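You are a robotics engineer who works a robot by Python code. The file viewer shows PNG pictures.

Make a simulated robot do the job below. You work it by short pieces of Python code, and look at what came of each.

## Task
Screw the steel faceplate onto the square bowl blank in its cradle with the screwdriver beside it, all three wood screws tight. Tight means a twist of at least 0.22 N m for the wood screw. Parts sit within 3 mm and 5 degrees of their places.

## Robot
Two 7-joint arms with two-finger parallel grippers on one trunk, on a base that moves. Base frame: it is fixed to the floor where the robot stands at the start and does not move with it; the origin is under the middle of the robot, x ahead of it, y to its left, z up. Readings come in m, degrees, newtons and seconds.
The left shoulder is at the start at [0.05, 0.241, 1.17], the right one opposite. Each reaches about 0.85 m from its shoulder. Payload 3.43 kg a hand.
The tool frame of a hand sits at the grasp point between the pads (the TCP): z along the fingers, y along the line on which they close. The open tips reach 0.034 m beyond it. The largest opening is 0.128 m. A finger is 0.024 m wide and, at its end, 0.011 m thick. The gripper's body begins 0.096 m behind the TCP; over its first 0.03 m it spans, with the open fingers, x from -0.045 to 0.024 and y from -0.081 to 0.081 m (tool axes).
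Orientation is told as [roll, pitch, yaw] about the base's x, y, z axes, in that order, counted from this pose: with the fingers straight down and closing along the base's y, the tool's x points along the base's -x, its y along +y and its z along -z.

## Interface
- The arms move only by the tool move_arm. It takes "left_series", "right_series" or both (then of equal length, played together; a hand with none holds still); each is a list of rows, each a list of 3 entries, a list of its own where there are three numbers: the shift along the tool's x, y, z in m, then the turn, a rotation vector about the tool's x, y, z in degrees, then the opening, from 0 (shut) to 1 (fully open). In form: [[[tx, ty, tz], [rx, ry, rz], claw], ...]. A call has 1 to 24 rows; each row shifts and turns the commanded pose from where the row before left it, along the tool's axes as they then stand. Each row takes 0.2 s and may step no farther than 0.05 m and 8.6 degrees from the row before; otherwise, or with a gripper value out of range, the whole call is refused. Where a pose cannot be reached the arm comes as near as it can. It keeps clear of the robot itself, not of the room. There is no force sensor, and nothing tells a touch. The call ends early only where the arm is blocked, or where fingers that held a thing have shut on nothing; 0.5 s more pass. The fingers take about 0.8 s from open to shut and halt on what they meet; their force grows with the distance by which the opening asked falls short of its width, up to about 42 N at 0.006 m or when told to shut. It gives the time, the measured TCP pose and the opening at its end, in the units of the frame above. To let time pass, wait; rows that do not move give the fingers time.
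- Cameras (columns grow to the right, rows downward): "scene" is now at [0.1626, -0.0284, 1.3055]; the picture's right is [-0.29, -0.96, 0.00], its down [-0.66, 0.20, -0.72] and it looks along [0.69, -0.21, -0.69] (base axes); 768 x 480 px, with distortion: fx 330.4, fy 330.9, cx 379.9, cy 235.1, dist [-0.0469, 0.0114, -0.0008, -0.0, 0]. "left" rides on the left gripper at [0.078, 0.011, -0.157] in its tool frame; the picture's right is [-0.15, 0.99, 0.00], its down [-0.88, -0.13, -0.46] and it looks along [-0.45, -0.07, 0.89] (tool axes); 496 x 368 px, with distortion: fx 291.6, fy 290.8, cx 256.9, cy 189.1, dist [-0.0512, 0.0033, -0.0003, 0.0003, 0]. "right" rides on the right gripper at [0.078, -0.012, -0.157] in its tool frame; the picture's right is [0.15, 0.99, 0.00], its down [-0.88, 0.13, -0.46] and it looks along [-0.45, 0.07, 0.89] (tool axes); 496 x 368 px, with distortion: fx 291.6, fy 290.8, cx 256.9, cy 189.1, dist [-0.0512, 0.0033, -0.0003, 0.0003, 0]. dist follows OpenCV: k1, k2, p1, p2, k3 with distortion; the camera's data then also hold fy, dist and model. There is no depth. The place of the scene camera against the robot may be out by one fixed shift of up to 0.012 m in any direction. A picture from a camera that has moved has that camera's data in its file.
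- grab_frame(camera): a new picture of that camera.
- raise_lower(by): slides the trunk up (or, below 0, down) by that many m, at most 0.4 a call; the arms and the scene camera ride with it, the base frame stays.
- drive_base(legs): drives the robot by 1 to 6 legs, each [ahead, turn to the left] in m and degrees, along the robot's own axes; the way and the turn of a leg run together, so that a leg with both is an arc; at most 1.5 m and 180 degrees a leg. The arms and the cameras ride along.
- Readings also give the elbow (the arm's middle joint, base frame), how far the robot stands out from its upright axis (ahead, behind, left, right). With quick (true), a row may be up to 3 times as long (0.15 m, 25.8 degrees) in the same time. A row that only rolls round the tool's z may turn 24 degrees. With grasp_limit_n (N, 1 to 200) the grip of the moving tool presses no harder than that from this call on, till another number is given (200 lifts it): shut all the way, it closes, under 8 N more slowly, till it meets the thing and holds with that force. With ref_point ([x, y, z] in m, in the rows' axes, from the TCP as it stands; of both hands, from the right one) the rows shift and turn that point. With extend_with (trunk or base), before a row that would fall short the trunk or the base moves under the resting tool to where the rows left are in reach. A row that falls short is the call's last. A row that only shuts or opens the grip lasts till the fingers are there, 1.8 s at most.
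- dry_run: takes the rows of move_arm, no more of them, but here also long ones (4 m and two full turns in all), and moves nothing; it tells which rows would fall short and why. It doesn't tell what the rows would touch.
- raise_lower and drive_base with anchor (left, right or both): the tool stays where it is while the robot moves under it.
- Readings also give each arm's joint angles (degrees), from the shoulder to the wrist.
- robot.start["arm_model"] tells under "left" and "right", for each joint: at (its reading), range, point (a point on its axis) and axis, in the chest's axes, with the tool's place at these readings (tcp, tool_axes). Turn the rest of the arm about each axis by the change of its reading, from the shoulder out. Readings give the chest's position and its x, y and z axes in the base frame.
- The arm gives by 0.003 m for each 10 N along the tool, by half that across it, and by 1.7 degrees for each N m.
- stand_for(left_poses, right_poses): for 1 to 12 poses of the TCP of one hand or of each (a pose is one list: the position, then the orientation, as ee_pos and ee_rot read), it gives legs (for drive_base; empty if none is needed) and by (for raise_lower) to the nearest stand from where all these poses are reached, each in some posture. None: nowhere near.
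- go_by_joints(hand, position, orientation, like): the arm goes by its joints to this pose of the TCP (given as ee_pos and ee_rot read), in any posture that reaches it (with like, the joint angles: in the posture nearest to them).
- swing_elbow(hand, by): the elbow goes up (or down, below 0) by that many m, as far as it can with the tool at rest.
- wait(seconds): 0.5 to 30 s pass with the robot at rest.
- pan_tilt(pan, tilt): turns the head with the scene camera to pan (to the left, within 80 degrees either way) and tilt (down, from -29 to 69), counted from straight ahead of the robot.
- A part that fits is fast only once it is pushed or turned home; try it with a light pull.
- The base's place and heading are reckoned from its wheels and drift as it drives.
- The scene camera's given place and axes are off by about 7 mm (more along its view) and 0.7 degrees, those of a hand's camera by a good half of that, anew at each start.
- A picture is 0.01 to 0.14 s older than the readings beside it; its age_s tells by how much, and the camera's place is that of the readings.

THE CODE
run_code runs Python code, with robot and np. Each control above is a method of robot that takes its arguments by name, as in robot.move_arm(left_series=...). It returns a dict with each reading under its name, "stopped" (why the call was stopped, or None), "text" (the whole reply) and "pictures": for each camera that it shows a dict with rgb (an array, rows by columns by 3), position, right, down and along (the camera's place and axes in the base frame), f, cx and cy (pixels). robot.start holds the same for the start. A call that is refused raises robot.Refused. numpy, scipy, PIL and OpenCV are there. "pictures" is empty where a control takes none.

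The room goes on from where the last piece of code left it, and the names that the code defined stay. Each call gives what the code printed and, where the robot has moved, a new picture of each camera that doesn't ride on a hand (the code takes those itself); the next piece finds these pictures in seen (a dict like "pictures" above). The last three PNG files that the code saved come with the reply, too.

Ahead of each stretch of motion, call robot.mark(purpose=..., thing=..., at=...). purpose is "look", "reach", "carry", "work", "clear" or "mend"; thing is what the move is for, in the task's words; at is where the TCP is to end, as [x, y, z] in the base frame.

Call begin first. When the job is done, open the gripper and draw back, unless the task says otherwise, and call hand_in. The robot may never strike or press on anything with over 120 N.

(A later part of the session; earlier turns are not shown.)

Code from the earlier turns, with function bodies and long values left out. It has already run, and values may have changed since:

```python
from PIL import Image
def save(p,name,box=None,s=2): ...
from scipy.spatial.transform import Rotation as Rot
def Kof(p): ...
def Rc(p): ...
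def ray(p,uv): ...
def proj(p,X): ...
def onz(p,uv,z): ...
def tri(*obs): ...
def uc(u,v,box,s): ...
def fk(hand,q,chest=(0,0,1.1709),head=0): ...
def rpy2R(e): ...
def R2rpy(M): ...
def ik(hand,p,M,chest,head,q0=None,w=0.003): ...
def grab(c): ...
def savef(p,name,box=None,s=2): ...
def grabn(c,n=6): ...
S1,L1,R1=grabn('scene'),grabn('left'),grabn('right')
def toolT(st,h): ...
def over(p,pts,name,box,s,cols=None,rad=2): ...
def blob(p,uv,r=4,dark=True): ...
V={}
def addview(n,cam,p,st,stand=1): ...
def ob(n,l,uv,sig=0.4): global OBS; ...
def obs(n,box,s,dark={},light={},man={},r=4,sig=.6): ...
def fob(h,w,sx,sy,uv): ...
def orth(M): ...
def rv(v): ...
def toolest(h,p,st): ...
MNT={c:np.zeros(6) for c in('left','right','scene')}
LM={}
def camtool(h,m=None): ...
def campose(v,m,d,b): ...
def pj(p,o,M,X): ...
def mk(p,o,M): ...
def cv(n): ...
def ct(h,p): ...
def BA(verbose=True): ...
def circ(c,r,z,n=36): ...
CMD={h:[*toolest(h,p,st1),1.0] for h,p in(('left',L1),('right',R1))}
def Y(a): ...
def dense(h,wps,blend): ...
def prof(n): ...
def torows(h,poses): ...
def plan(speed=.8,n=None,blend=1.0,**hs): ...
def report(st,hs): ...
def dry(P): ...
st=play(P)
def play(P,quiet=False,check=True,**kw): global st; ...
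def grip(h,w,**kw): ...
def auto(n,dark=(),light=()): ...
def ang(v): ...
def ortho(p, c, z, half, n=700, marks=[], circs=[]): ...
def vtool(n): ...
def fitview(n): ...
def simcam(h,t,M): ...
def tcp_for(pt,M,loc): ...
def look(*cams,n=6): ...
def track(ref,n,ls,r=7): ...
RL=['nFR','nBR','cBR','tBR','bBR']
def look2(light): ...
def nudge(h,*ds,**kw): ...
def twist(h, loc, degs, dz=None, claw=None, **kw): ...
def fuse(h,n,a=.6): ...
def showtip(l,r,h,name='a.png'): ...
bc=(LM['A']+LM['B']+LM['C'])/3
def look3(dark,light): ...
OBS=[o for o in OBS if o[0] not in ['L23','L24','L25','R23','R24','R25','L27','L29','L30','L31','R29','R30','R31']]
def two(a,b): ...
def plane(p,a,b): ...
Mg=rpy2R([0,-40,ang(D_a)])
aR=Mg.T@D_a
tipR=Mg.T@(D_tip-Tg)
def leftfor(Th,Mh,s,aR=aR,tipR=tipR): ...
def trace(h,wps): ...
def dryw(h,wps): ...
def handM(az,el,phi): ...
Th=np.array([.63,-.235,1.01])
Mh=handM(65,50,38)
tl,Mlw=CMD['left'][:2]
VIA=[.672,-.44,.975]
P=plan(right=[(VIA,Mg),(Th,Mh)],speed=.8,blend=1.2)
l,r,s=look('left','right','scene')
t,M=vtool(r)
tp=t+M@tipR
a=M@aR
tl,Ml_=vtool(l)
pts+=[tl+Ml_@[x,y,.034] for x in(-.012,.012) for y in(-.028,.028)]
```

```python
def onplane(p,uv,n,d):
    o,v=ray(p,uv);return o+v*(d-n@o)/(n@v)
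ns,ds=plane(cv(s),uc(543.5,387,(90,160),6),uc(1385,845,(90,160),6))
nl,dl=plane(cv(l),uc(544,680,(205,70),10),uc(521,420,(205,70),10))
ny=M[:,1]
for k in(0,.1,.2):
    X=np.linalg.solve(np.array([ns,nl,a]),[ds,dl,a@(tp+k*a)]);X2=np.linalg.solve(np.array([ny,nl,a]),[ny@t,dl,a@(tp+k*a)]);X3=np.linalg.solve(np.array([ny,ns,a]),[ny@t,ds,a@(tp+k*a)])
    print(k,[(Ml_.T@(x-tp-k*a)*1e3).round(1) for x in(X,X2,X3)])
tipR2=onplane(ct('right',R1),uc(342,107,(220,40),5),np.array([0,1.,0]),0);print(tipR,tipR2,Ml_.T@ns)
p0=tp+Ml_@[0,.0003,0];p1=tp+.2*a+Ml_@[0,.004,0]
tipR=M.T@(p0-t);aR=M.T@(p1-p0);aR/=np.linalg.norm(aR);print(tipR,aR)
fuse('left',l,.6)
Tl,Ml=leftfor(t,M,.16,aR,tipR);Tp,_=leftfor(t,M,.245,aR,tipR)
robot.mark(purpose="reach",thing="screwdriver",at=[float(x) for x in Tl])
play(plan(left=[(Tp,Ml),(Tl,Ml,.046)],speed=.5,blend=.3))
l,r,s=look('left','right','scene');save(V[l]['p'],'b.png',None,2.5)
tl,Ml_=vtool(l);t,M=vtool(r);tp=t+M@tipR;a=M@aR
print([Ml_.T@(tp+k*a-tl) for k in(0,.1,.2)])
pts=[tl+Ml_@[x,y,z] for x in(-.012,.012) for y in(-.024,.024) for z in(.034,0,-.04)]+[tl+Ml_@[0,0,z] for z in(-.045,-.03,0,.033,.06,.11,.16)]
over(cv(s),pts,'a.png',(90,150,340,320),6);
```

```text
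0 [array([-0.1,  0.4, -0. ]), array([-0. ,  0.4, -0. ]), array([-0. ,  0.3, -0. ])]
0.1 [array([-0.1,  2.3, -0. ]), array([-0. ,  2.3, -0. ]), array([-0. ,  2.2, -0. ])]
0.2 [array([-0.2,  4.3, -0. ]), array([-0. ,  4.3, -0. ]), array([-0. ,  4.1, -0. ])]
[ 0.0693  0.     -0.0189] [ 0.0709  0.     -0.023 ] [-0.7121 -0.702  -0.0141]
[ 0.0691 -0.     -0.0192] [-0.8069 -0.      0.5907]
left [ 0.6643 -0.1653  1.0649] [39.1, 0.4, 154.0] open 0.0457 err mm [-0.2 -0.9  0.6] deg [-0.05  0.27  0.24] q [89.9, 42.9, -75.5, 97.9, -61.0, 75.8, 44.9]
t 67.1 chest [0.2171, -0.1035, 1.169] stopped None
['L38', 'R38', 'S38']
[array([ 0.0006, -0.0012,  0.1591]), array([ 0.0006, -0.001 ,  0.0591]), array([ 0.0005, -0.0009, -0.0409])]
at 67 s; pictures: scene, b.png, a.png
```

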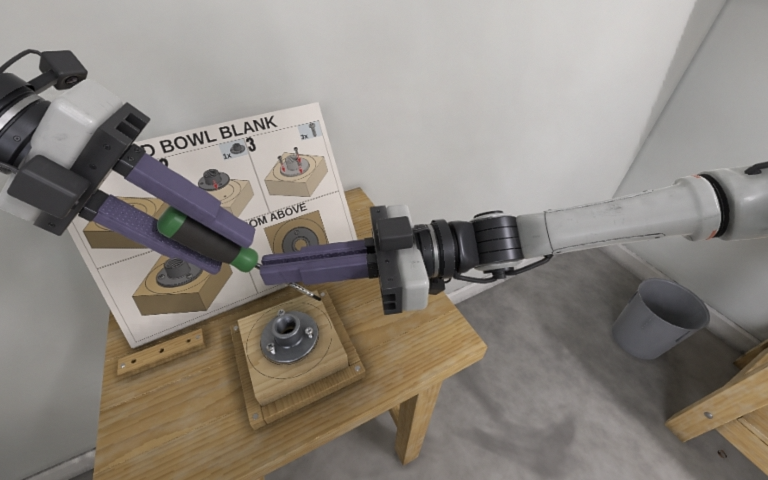

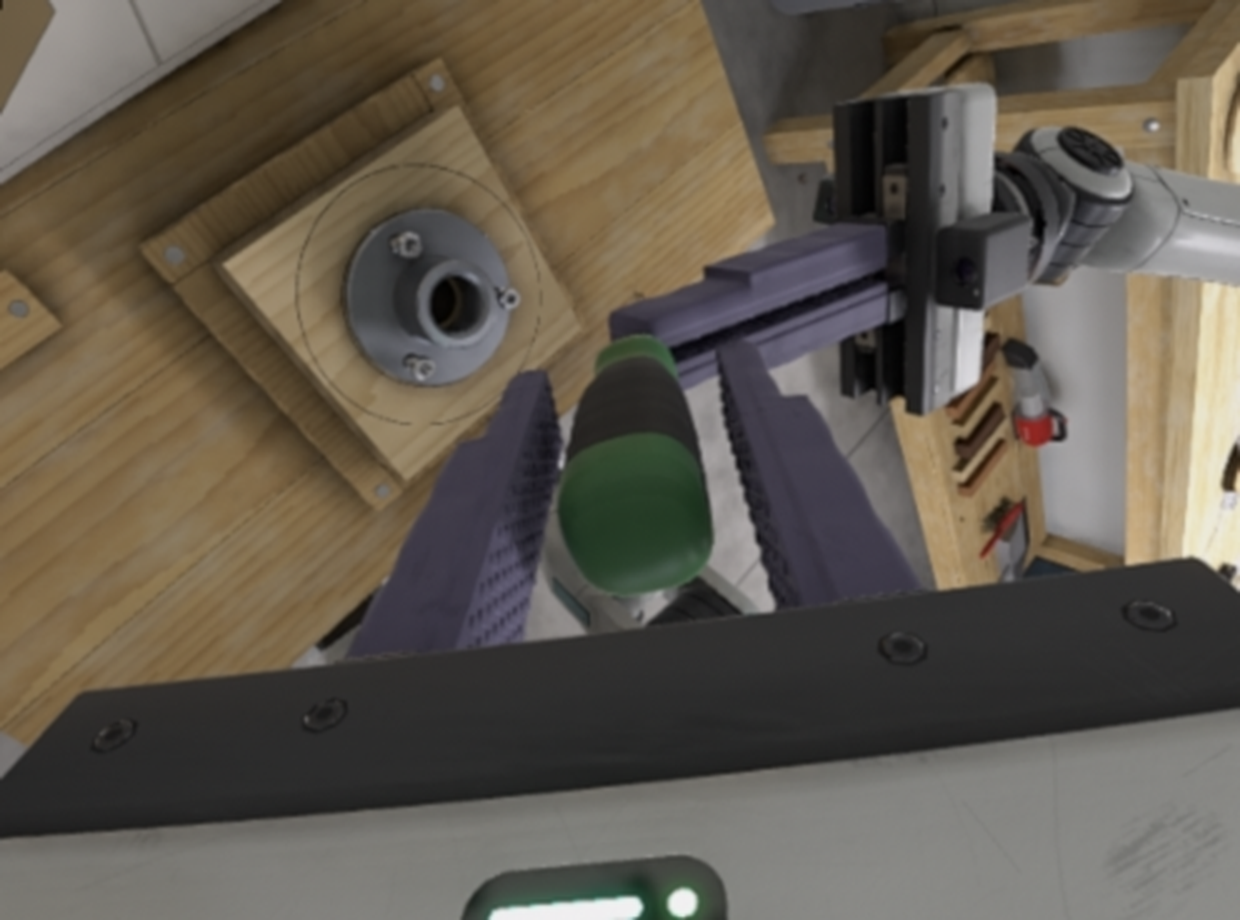

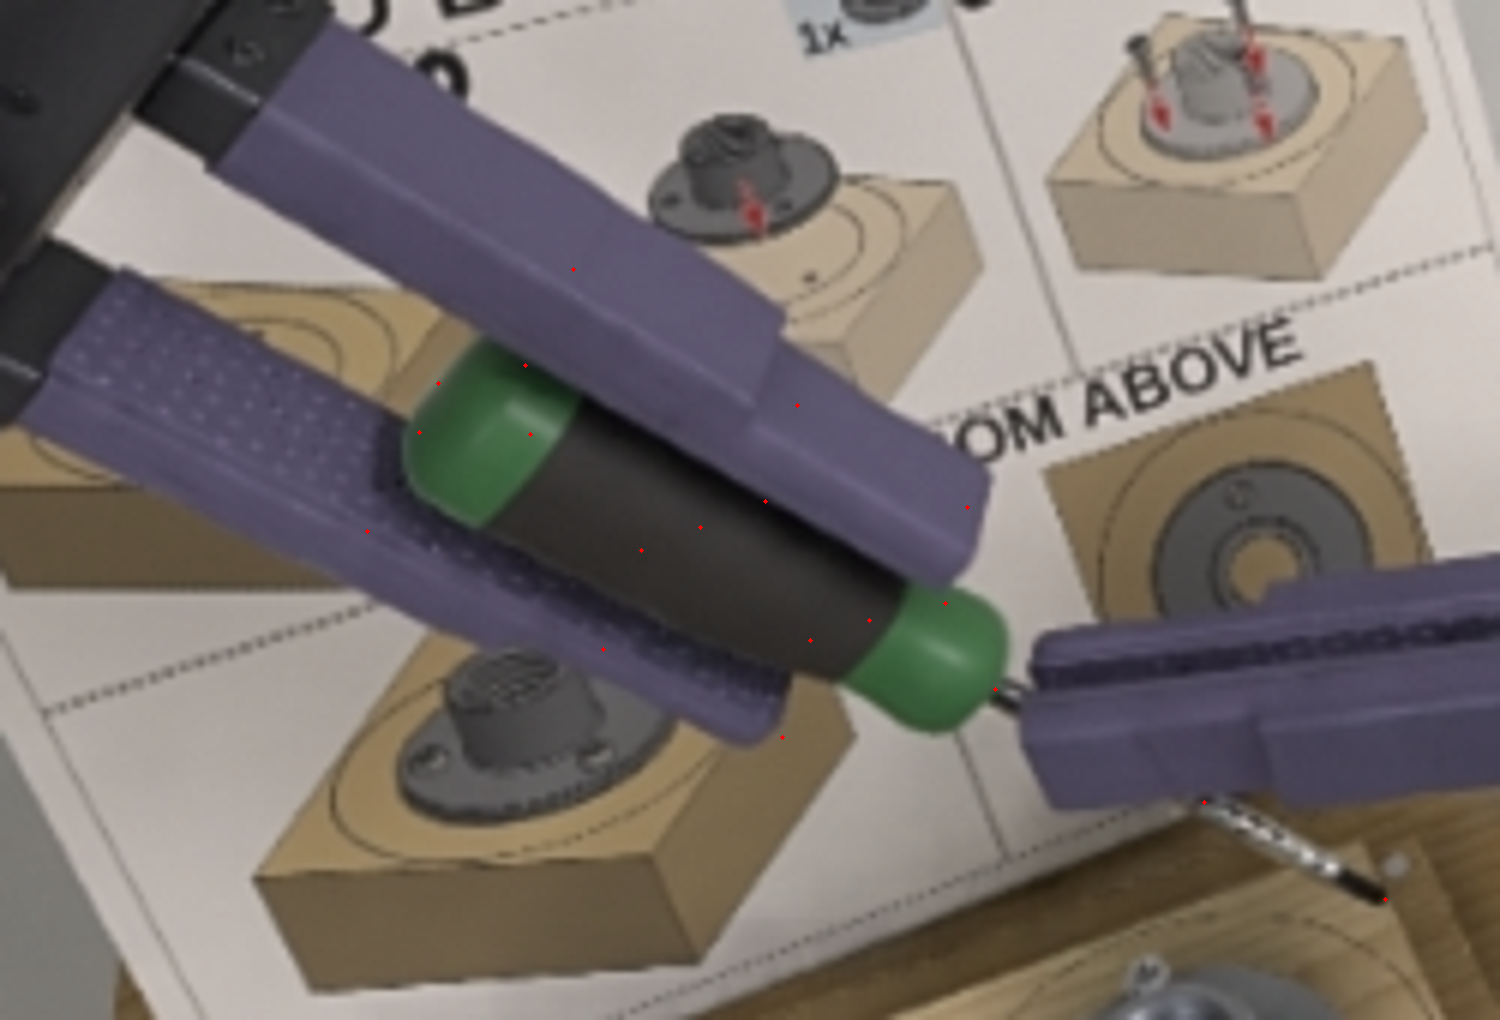

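```python
grip('left',0,grasp_limit_n=200)
l0,r0,s0=look('left','right','scene',n=3)
HO=dict(l=[CMD['left'][0].copy(),CMD['left'][1].copy()],r=[CMD['right'][0].copy(),CMD['right'][1].copy()],lm=vtool(l0),rm=vtool(r0))
if st['left_opening']>.02:
    grip('right',.03)
l,r,s=look('left','right','scene')
Image.fromarray(np.hstack([over(cv(n),[],None,(210,100,300,250),6) for n in(l0,l)])).save('a.png')
Image.fromarray(np.hstack([over(cv(n),[],None,(200,40,330,270),5) for n in(r0,r)])).save('b.png')
over(cv(s),[],'c.png',(90,150,340,320),5);
```

```text
left [ 0.6643 -0.1653  1.0646] [39.1, 0.4, 154.0] open 0.0286 err mm [-0.2 -0.9  0.3] deg [-0.05  0.27  0.24] q [89.8, 42.9, -75.5, 97.9, -61.0, 75.8, 44.8]
t 68.1 chest [0.2171, -0.1035, 1.169] stopped None
['L39', 'R39', 'S39']
right [ 0.6311 -0.235   1.0089] [-12.5, -87.2, 76.5] open 0.0296 err mm [ 1.1  0.  -1.1] deg [ 0.07  0.15 -0.06] q [85.2, 53.2, -113.3, 112.4, -144.9, -26.8, -143.6]
t 69.0 chest [0.2171, -0.1034, 1.169] stopped None
['L40', 'R40', 'S40']
at 69 s; pictures: scene, a.png, b.png, c.png
```

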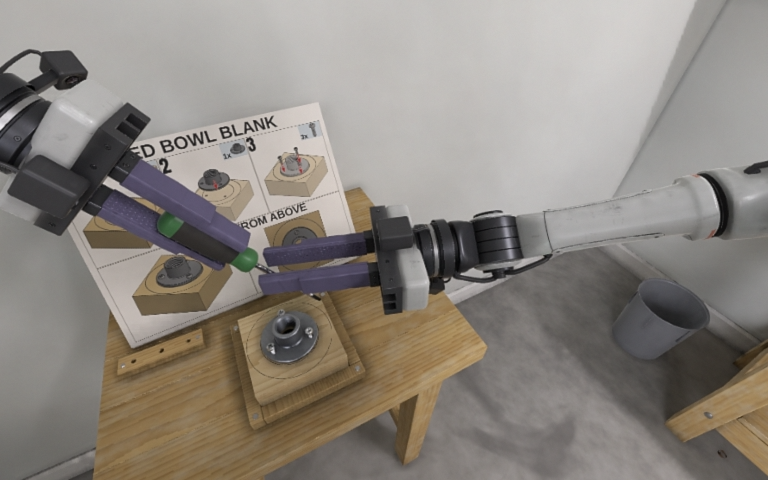

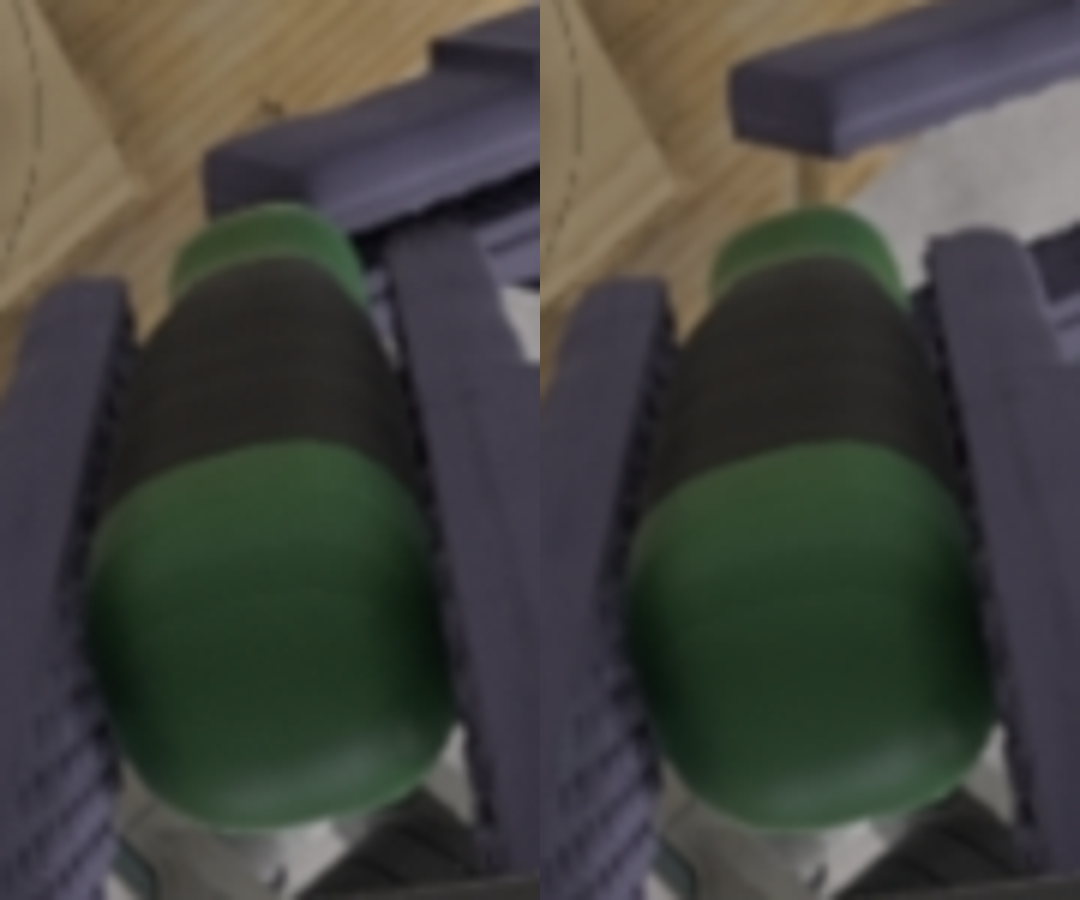

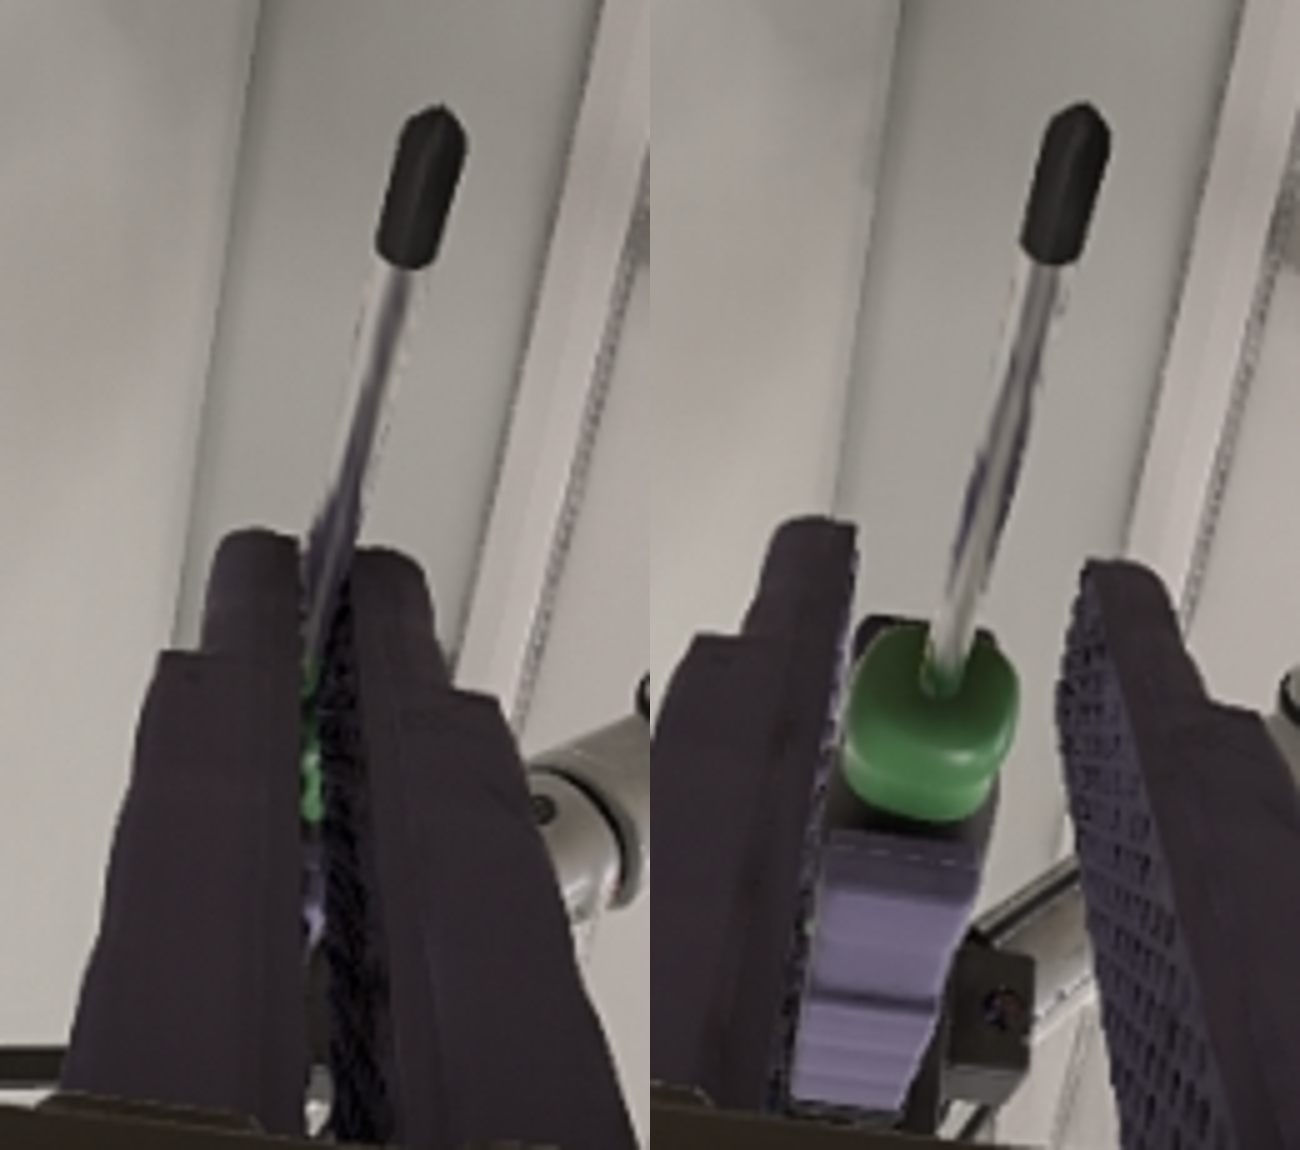

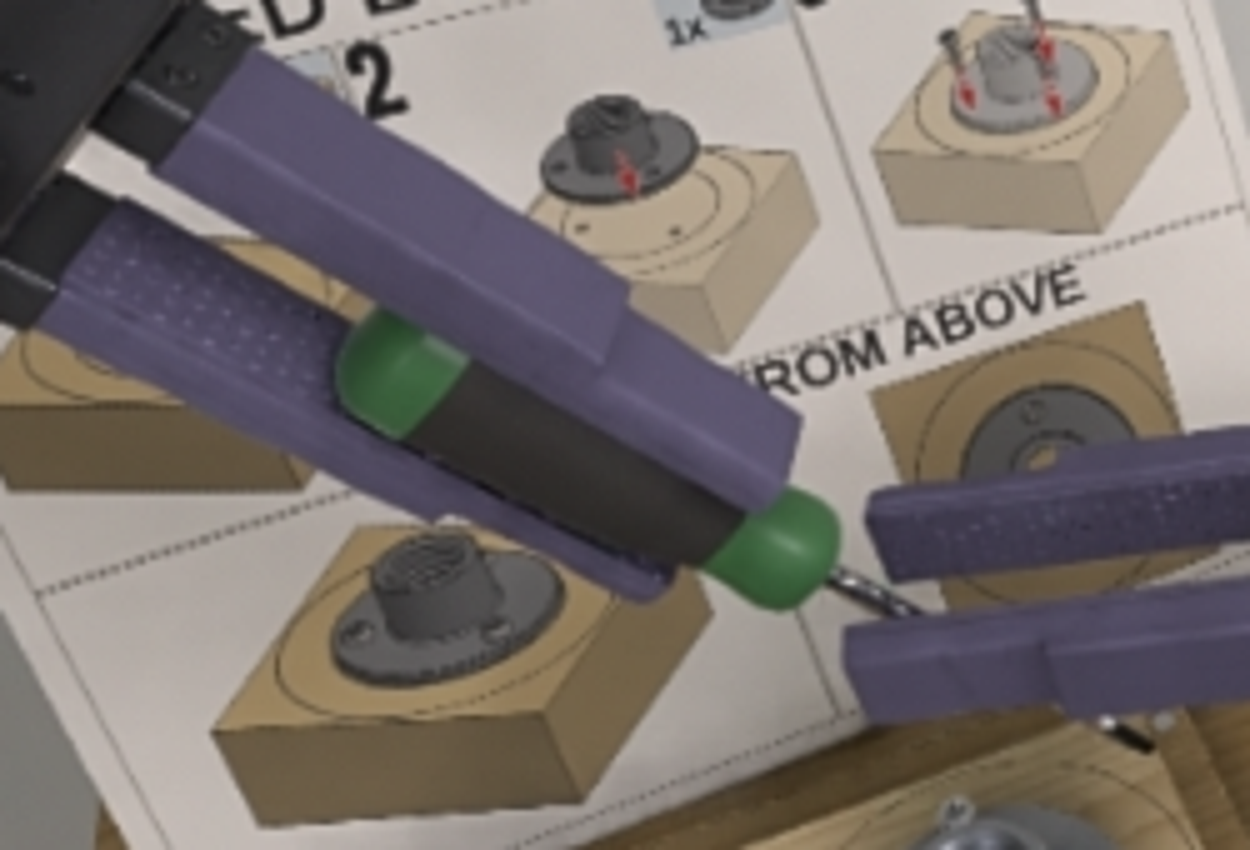

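```python
auto(l,[],['nFL','nBL','nBR']);fitview(l)
HD={k:np.r_[LM[k][:2],.8712] for k in'ABC'}
def stretch(im):
    g=im.astype(float);lo,hi=np.percentile(g,1),np.percentile(g,99);return np.clip((g-lo)/(hi-lo)*255,0,255).astype(np.uint8)
rows=[np.hstack([stretch(ortho(cv(n),HD[k],.8712,.008,300)) for k in'ABC']) for n in('L38',l)]
rows.append(np.hstack([stretch(ortho(cv(n),HD[k],.8712,.008,300)) for n,k in(('L22','A'),('L31','B'),('L25','C'))]))
Image.fromarray(np.vstack(rows)).save('a.png')
To,Mo=np.array([.641,-.326,.915]),rpy2R([0,-53,22])
tipL=np.array([0,0,.16])
print(CMD['left'][0]-vtool(l)[0]);fuse('left',l,.5)
P=plan(right=[(CMD['right'][0]-.055*CMD['right'][1][:,2],None),(To,Mo,.022)],left=[(HD['A']+[0,0,.16+.016],Y(222))],speed=.8,blend=.5)
for (p,M,_),(q,N,_) in zip(P['right'],P['left']):
    F=np.array([p+M@[x,y,z] for x in(-.012,.012) for y in(-.015,.015) for z in np.linspace(-.09,.034,12)]);Dd=np.array([q+N@[0,0,z] for z in np.linspace(.06,.16,20)])
    print((q+N@tipL).round(3),round(np.linalg.norm(F[:,None]-Dd[None],axis=2).min(),3))
dry(P);print(proj(simcam('right',To,Mo),[LM[k]+[0,0,dz] for k in'ABC' for dz in(.005,.04)]+[LM[k] for k in RL]).round(0).tolist())
```

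```text
L40 nFL [-0.4 -0.2]; L40 nBL [-0.3 -0.1]; L40 nBR [-0.3 -0. ]; 
L40 d [-0.15 -0.1   0.11] res 0.41 tool [ 0.6641 -0.1651  1.0651]
[ 0.0004  0.0007 -0.0008]
[ 0.623 -0.255  0.938] 0.015
[ 0.627 -0.252  0.932] 0.031
[ 0.632 -0.248  0.926] 0.047
[ 0.636 -0.243  0.92 ] 0.048
[ 0.639 -0.237  0.914] 0.05
[ 0.642 -0.23   0.908] 0.055
[ 0.643 -0.222  0.904] 0.062
[ 0.644 -0.214  0.899] 0.071
[ 0.644 -0.206  0.895] 0.082
[ 0.643 -0.197  0.892] 0.093
[ 0.64  -0.188  0.889] 0.107
[ 0.638 -0.181  0.888] 0.119
[ 0.636 -0.177  0.887] 0.126
every row is in reach
[[426.0, 151.0], [426.0, 191.0], [388.0, 131.0], [387.0, 176.0], [359.0, 152.0], [357.0, 189.0], [438.0, 12.0], [271.0, 104.0], [142.0, 76.0], [44.0, 111.0], [284.0, 136.0]]
at 69 s; pictures: scene, a.png
```

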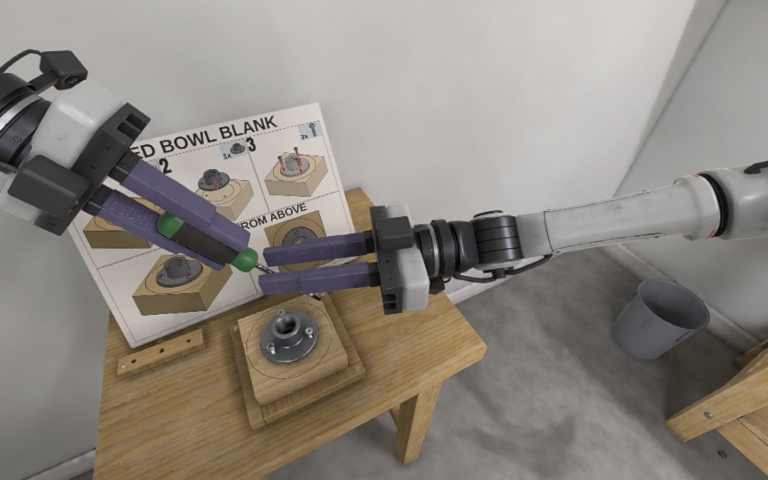

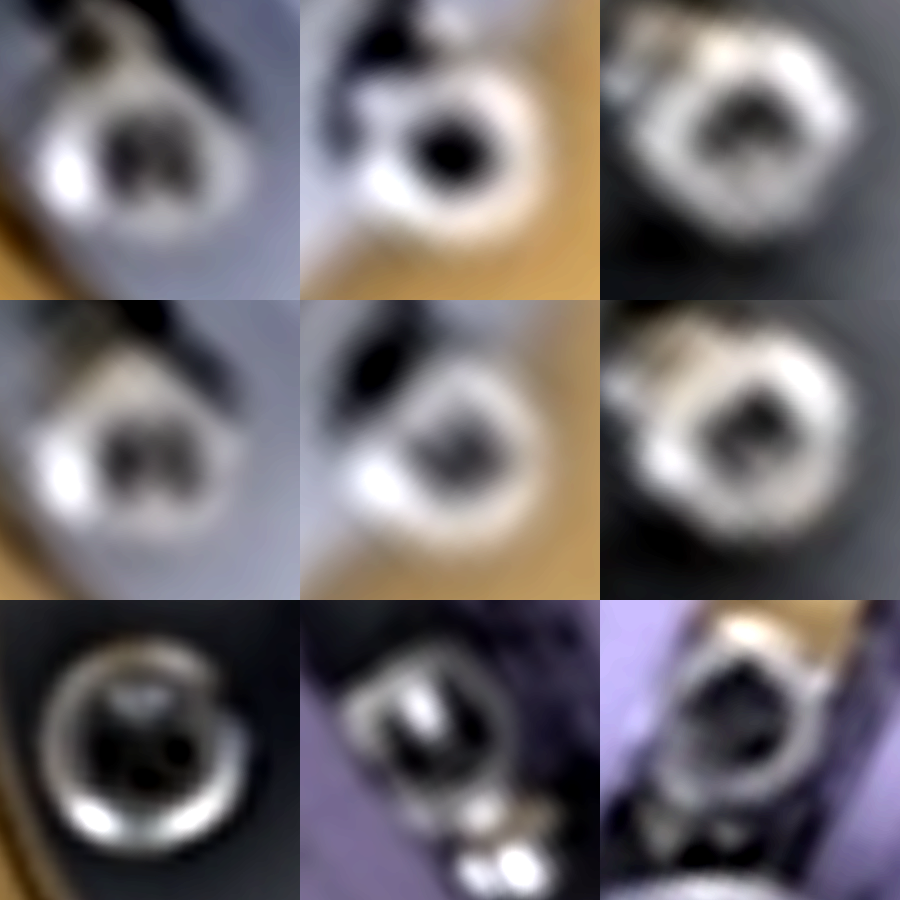

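```python
g=HD['A']+[0,0,.16+.019]
robot.mark(purpose="carry",thing="screwdriver",at=[float(x) for x in g])
P=plan(right=[(CMD['right'][0]-.055*CMD['right'][1][:,2],None),(To,Mo,.022)],left=[(g,Y(229))],speed=.8,blend=.5)
n=len(P['left']);P['left']=[(p+[0,0,.008*np.sin(np.pi*u)],M,c) for (p,M,c),u in zip(P['left'],prof(n))]
play(P);print(st['text'])
l,r,s=look('left','right','scene');save(V[l]['p'],'a.png',None,2.5);save(V[r]['p'],'b.png',None,2.5)
```

```text
right [ 0.6417 -0.325   0.9141] [0.1, -52.8, 21.9] open 0.0227 err mm [ 0.7  1.  -0.9] deg [-0.02  0.21 -0.02] q [63.9, 57.6, -86.2, 130.3, -152.9, 45.7, -126.0]
left [ 0.6374 -0.1771  1.0502] [0.1, -0.4, -130.9] open 0.0286 err mm [1.  0.3 0. ] deg [-0.37  0.19  0.1 ] q [111.8, 20.2, -95.4, 95.8, -69.3, 90.0, 139.6]
t 72.5 chest [0.217, -0.1035, 1.169] stopped None
clock: 72.5
left_ee_pos: [0.6374, -0.1771, 1.0502]
left_ee_rot: [0.1, -0.4, -130.9]
left_opening: 0.0286
left_joint angles: [111.8, 20.2, -95.4, 95.8, -69.3, 90.0, 139.6]
left_elbow: [0.6251, 0.1228, 1.2787]
right_ee_pos: [0.6417, -0.325, 0.9141]
right_ee_rot: [0.1, -52.8, 21.9]
right_opening: 0.0227
right_joint angles: [63.9, 57.6, -86.2, 130.3, -152.9, 45.7, -126.0]
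right_elbow: [0.2869, -0.6362, 1.0911]
left joints allow a turn about the tool's z of: [310.0, -60.0]
right joints allow a turn about the tool's z of: [320.0, -70.0]
trunk travel left (down, up): [-0.341, 0.06]
robot x, y, heading: [0.2165, -0.1088, -15.9]
stands out: [0.508, 0.28, 0.386, 0.552]
chest position: [0.217, -0.1035, 1.169]
chest axes: [[0.9617, -0.2741, 0.0], [0.2741, 0.9617, 0.0001], [-0.0001, -0.0001, 1.0]]
head pan, tilt: [-17.0, 43.7]
['L41', 'R41', 'S41']
at 73 s; pictures: scene, a.png, b.png
```

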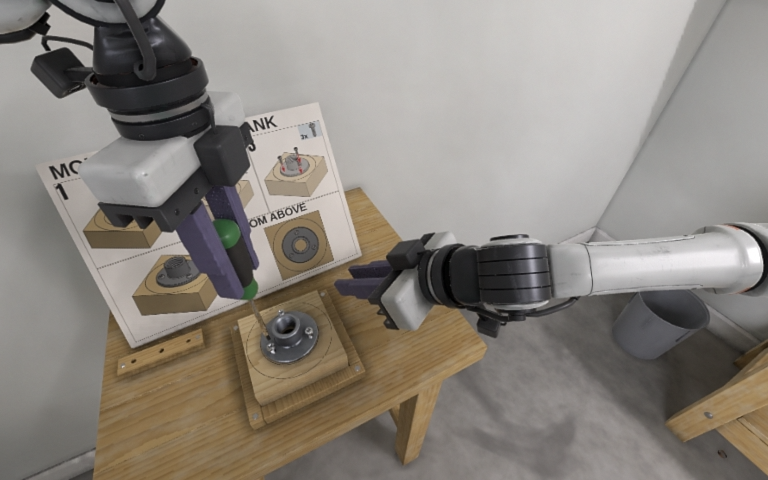

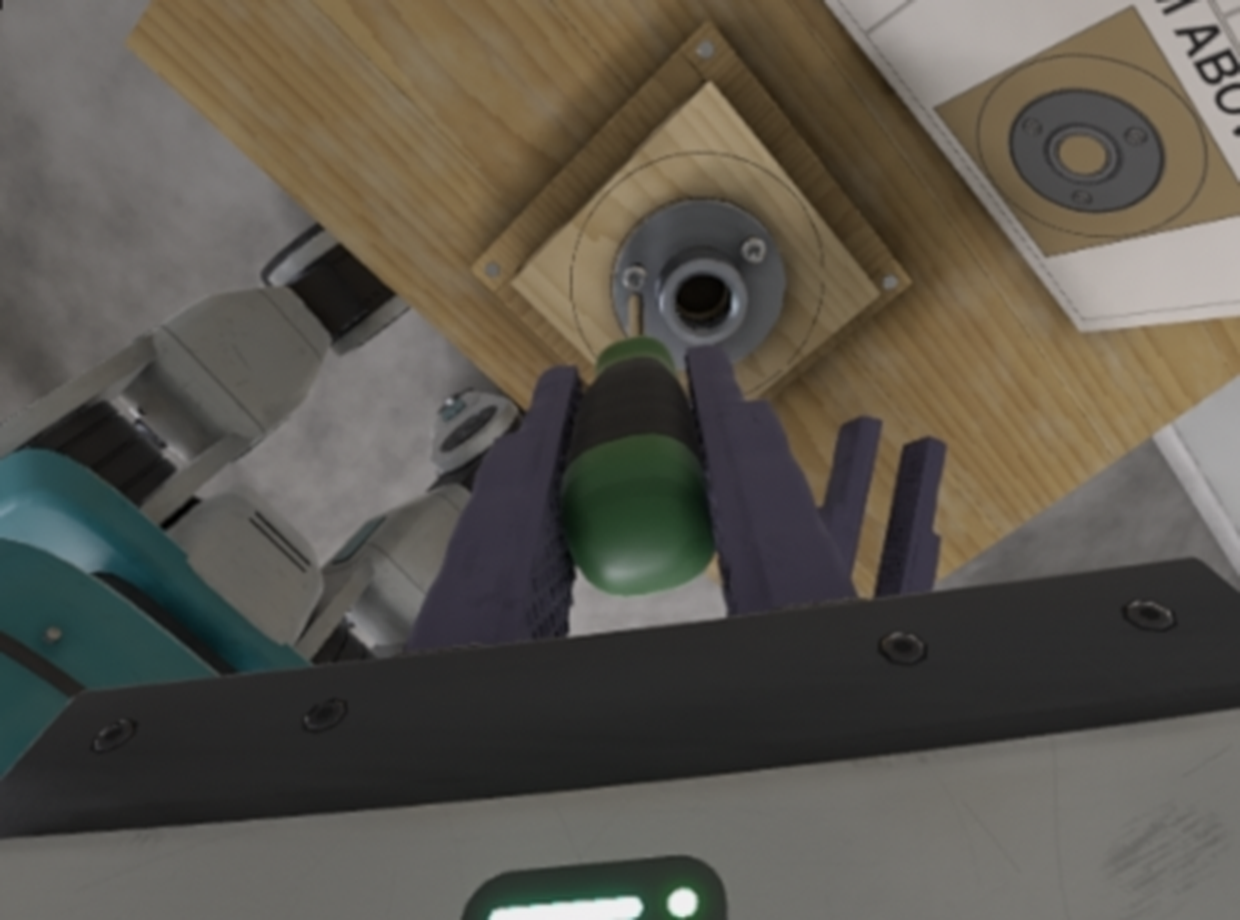

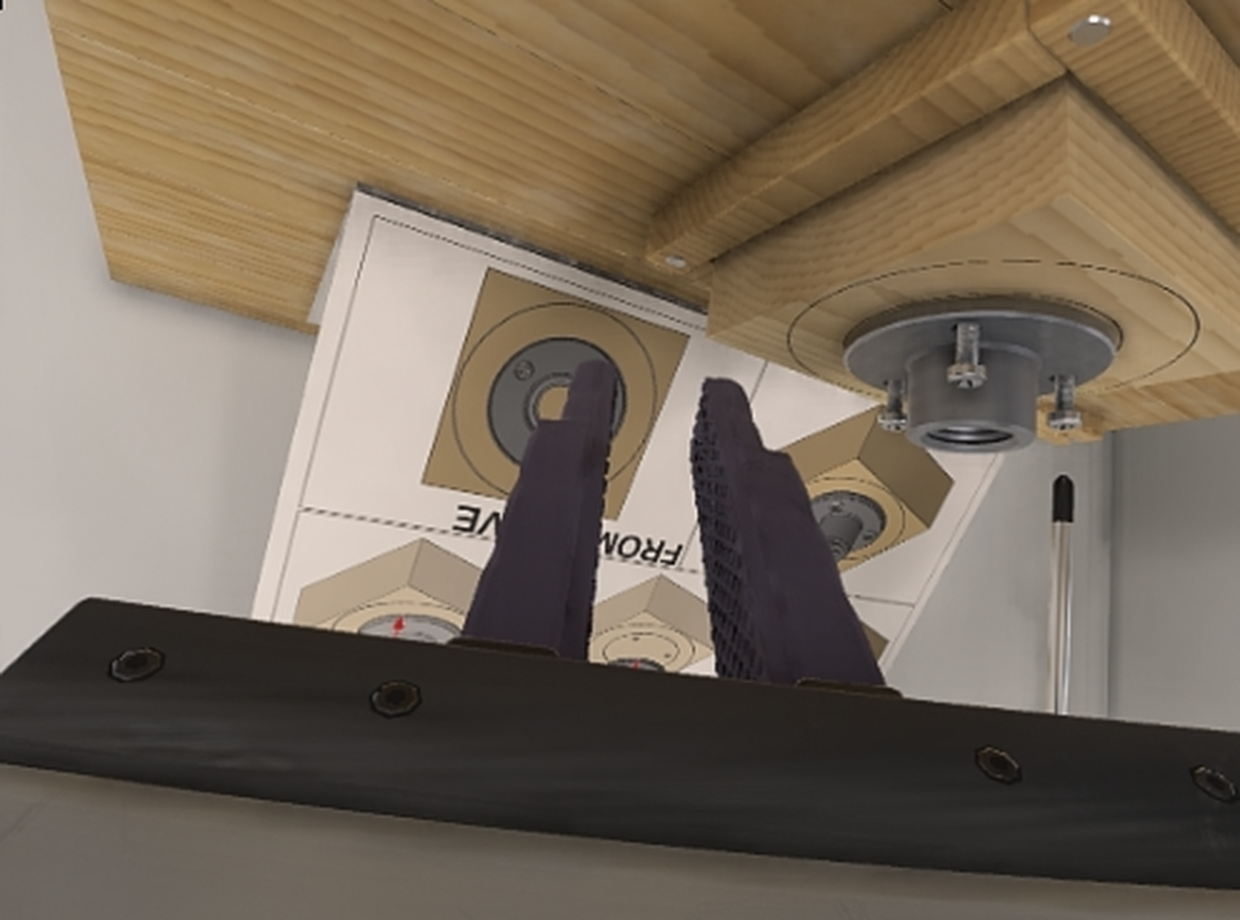

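```python
auto(l,[],['nFL','nBL','nBR']);fitview(l)
obs(r,(0,0),2.5,man=dict(nFR=(1090,29),nBR=(675,261),cBR=(356,191),tBR=(109,279),bBR=(708,335)),sig=.5);fitview(r);RREF=r
auto(s,[],['nFL','nFR','nBR','n1']);fitview(s)
t,M=vtool(l);print(t,R2rpy(M))
pts=[t+M@[0,0,z] for z in(.16,.144,.12)]+[HD[k] for k in'ABC']+[LM[k]+[0,0,.005] for k in 'ABC']
over(cv(r),pts,'a.png',(335,110,455,220),12);over(cv(l),pts,'b.png',(235,85,315,145),14);
```

```text
L41 nFL [-0.4 -0.7]; L41 nBL [-0.8 -0.7]; L41 nBR [-0.6 -0.7]; 
L41 d [-0.09 -0.65  0.16] res 0.74 tool [ 0.6366 -0.1784  1.0504]
R41 d [-0.7  -0.32  0.47] res 4.11 tool [ 0.6408 -0.3252  0.9151]
S41 nFL [-0.4  0.1]; S41 nFR [-0.3  0.1]; S41 nBR [-0.2 -0.2]; S41 n1 [-0.2 -0.4]; 
S41 d [-0.07 -0.13 -0.09] res 0.56 tool 
[ 0.6366 -0.1784  1.0504] [   0.0665   -0.3771 -131.0431]
at 73 s; pictures: a.png, b.png
```

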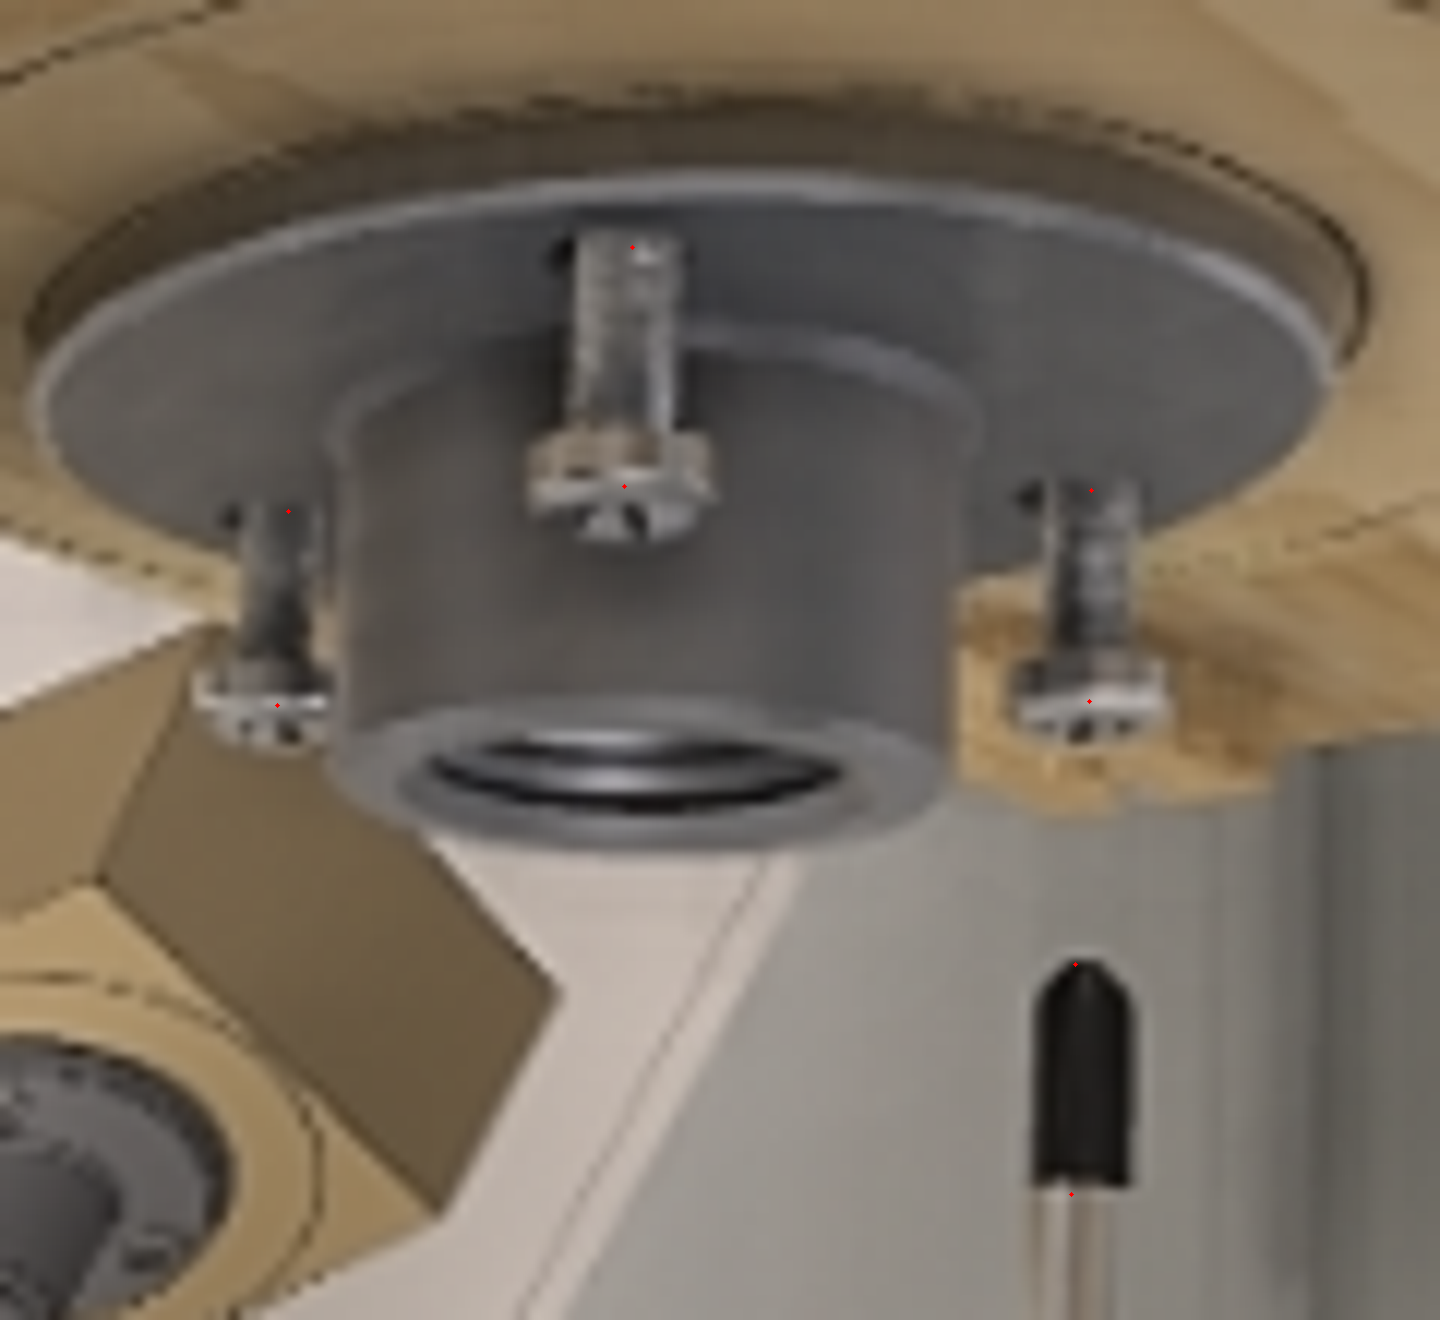

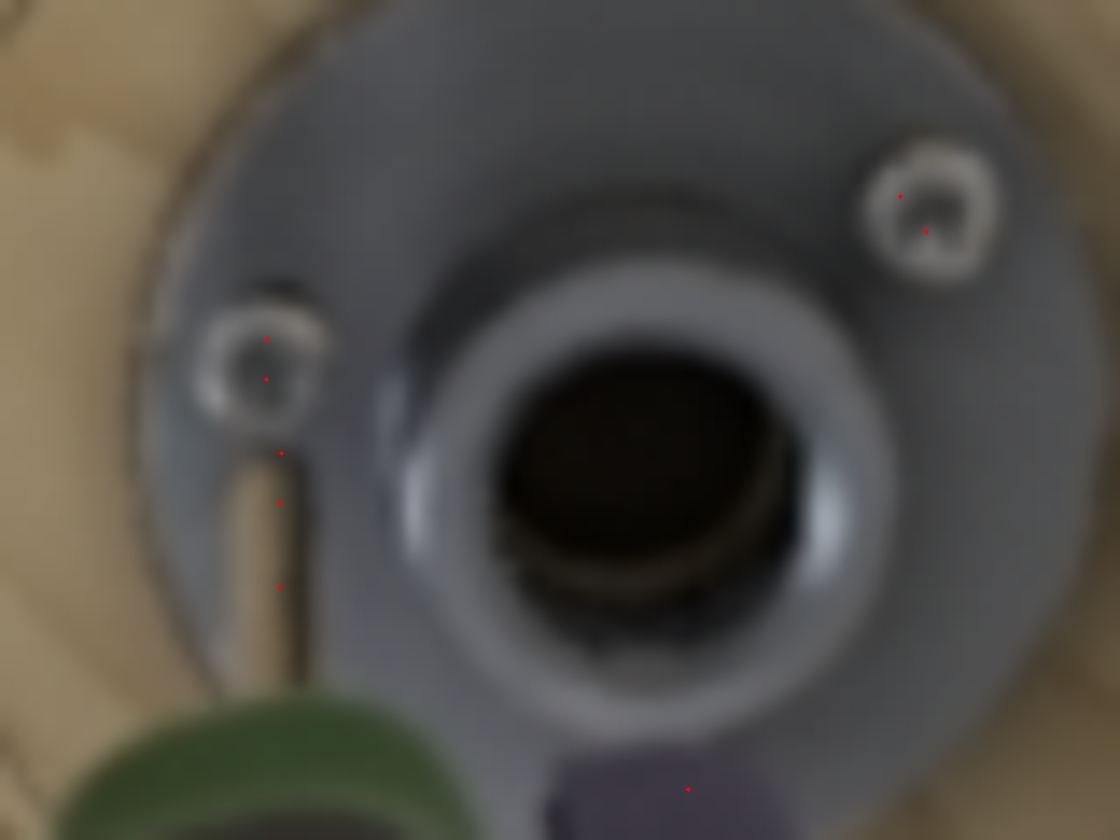

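```python
obs(l,(235,85),14,man=dict(sA=(263,371),sC=(931,213)),sig=.3)
obs(r,(335,110),12,man=dict(sA=(1088,722),sB=(622,510),sC=(272,722)),sig=.3)
obs('S33',(230,280),8,man=dict(sA=(325,531),sB=(632,403),sC=(407,262)),sig=.4)
for k,a in zip('ABC',((153,455),(152,455),(152,432))):
    ob('L40','s'+k,proj(cv('L40'),HD[k]+[(150-(a[1]-300))*.016/300,(150-a[0])*.016/300,0])[0],.3)
obs(s,(0,0),1,man=dict(sB=(308.6,330)),sig=.5)
OBS=[o for o in OBS if o[0] not in('L37','S37')]
BA(False)
for k in['A','B','C','sA','sB','sC']:print(k,LM[k])
t,M=vtool(l);print(t,R2rpy(M),CMD['left'][0],MNT)
b,e=tri((cv(l),uc(270,499,(235,85),14)),(cv(r),uc(1083,1190,(335,110),12)));print(M.T@(b-t),e)
pts=[t+M@[0.0004,-.0008,z] for z in(.1603,.144,.12)]+[LM['s'+k] for k in'ABC']
a=over(cv(r),pts,None,(405,145,445,215),12);b=over(cv(l),pts,None,(235,85,315,155),12);Image.fromarray(np.hstack([a,b])).save('a.png')
```

```text
A [ 0.6367 -0.1773  0.8506]
B [ 0.6306 -0.2324  0.8505]
C [ 0.6807 -0.2103  0.8505]
sA [ 0.6369 -0.1771  0.8724]
sB [ 0.6307 -0.2323  0.8725]
sC [ 0.6817 -0.2098  0.872 ]
[ 0.6365 -0.1783  1.0504] [   0.0573   -0.3618 -131.041 ] [ 0.6364 -0.1774  1.0502] {'left': array([-0.0044, -0.0001, -0.0032, -0.0073, -0.0022,  0.0008]), 'right': array([-0.0027, -0.0015,  0.0013,  0.0072,  0.0021, -0.0003]), 'scene': array([0.0042, 0.0049, 0.009 , 0.0065, 0.0043, 0.0021])}
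[ 0.     -0.0005  0.1446] [0.0, 0.0]
at 73 s; pictures: a.png
```

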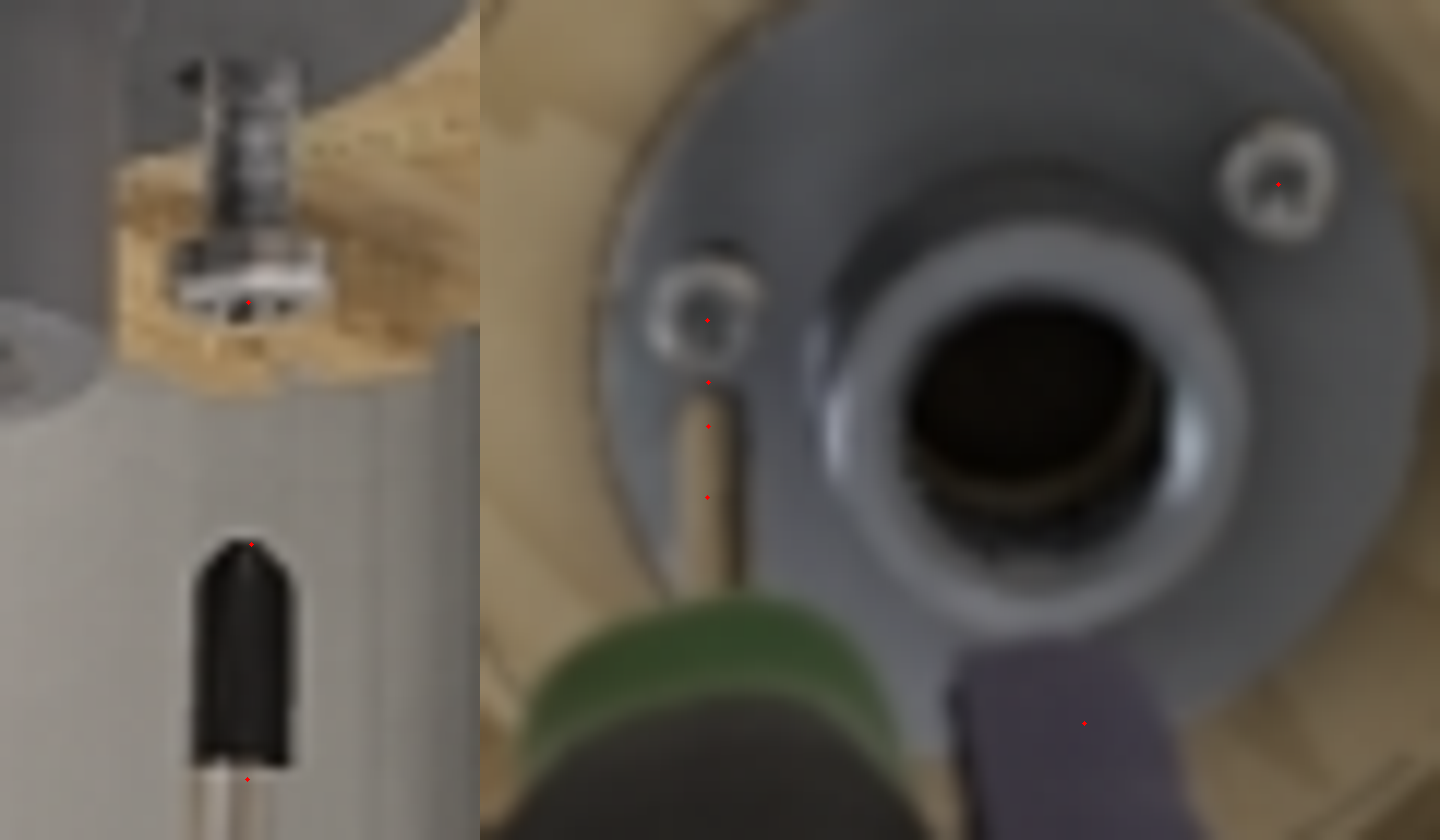

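```python
tipL=np.array([0,-.0005,.1607])
def visible(p,X):
    u,v=proj(p,X)[0]
    if not(12<u<484 and 12<v<210): return False
    if v>128 and (232-(v-128)*.9-22<u<285+(v-128)*.8+12): return False
    o=p['position'];Q=o+(X-o)*(o[2]-.851)/(o[2]-X[2]);q=rv([0,0,np.radians(6.3)])@(Q-bc)
    return max(abs(q[0]),abs(q[1]))>.069
def trackq(ref,n,ls,r=7):
    import io,contextlib
    with contextlib.redirect_stdout(io.StringIO()): track(ref,n,ls,r);fitview(n)
def bit(r,guess):
    # black/silver boundary of the bit in the right view
    p=cv(r);u,v=proj(p,guess+[0,0,.0161])[0];g=p['rgb'].astype(float).mean(2)
    from scipy.ndimage import map_coordinates as mc
    for _ in range(2):
        vv=np.arange(v-5,v+5,.1);pr=np.mean([mc(g,[vv,np.full_like(vv,u+d)],order=1) for d in(-1.5,-.5,.5,1.5)],0)
        th=(pr[:15].mean()+pr[-15:].mean())/2;v=vv[np.argmax(pr>th)]
        uu=np.arange(u-7,u+7,.1);pr=np.mean([mc(g,[np.full_like(uu,v-d),uu],order=1) for d in(2,3,4)],0)
        th=(pr.min()+min(pr[:10].mean(),pr[-10:].mean()))/2;u=uu[pr<th].mean()
    o,d=ray(p,(u,v));k=((guess-o)[:2]@d[:2])/(d[:2]@d[:2]);X=o+k*d
    side=np.array([-d[1],d[0]])/np.linalg.norm(d[:2])
    return X-[0,0,.0161],side
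LOG=[]
def meas(k,name='a.png',n=4):
    import io,contextlib
    with contextlib.redirect_stdout(io.StringIO()):
        l,r=look('left','right',n=n);p=cv(l)
        for q in('nFL','nFR','nBL','nBR','n1','n2'):
            if visible(p,LM[q]):
                try:
                    uv=proj(p,LM[q])[0];b=blob(p,uv,4.7,False)
                    if np.linalg.norm(b-uv)<2.5:ob(l,q,b,.35)
                except Exception: pass
        nn=sum(o[0]==l for o in OBS)
        if nn:fitview(l)
    trackq(RREF,r,RL)
    t,M=vtool(l);tip=t+M@tipL;X,side=bit(r,tip);ctip=CMD['left'][0]+CMD['left'][1]@tipL
    lag=np.degrees(Rot.from_matrix(M@CMD['left'][1].T).as_rotvec())
    print(l,'tip-head xy',((tip-LM['s'+k])[:2]*1e3).round(1),'z %.4f'%tip[2],'| side cam: z %.4f lat %.1f'%(X[2],(X-LM['s'+k])[:2]@side*1e3),'| cmd xy',((ctip-LM['s'+k])[:2]*1e3).round(1),'z %.4f'%ctip[2],'| rot err',lag.round(2),'q7',st['left_joint angles'][6],'open',st['left_opening'],'n',nn)
    u,v=proj(cv(r),LM['s'+k])[0].round().astype(int)
    a=over(cv(r),[],None,(u-22,v-28,u+22,v+27),11)[::-1,::-1];b=over(cv(l),[],None,(232,88,276,143),11)
    LOG.append(dict(l=l,r=r,tip=tip,X=X,ctip=ctip,lag=lag,a=a,b=b))
    if name:Image.fromarray(np.hstack([a,b])).save(name)
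    return tip
def strip(n,name='a.png'): Image.fromarray(np.vstack([np.hstack([e['a'] for e in LOG[-n:]]),np.hstack([e['b'] for e in LOG[-n:]])])).save(name)
fuse('left',l,.6)
robot.mark(purpose="work",thing="wood screw",at=[float(x) for x in tcp_for(LM['sA'],Y(229),tipL)])
play(plan(left=[(tcp_for(LM['sA']+[0,0,.0025],Y(229),tipL),Y(229))],speed=.18,blend=0))
tip=meas('A')
```

```text
left [ 0.6399 -0.1769  1.0332] [-0.1, 0.2, -131.2] open 0.0286 err mm [ 2.6  0.5 -2.4] deg [ 0.22 -0.06 -0.2 ] q [110.5, 20.1, -96.6, 96.6, -70.9, 88.7, 139.9]
t 73.3 chest [0.2171, -0.1034, 1.169] stopped None
L42 tip-head xy [1.3 0.3] z 0.8735 | side cam: z 0.8733 lat -0.9 | cmd xy [0. 0.] z 0.8749 | rot err [ 0.18 -0.01 -0.17] q7 139.9 open 0.0286 n 3
at 73 s; pictures: scene, a.png
```

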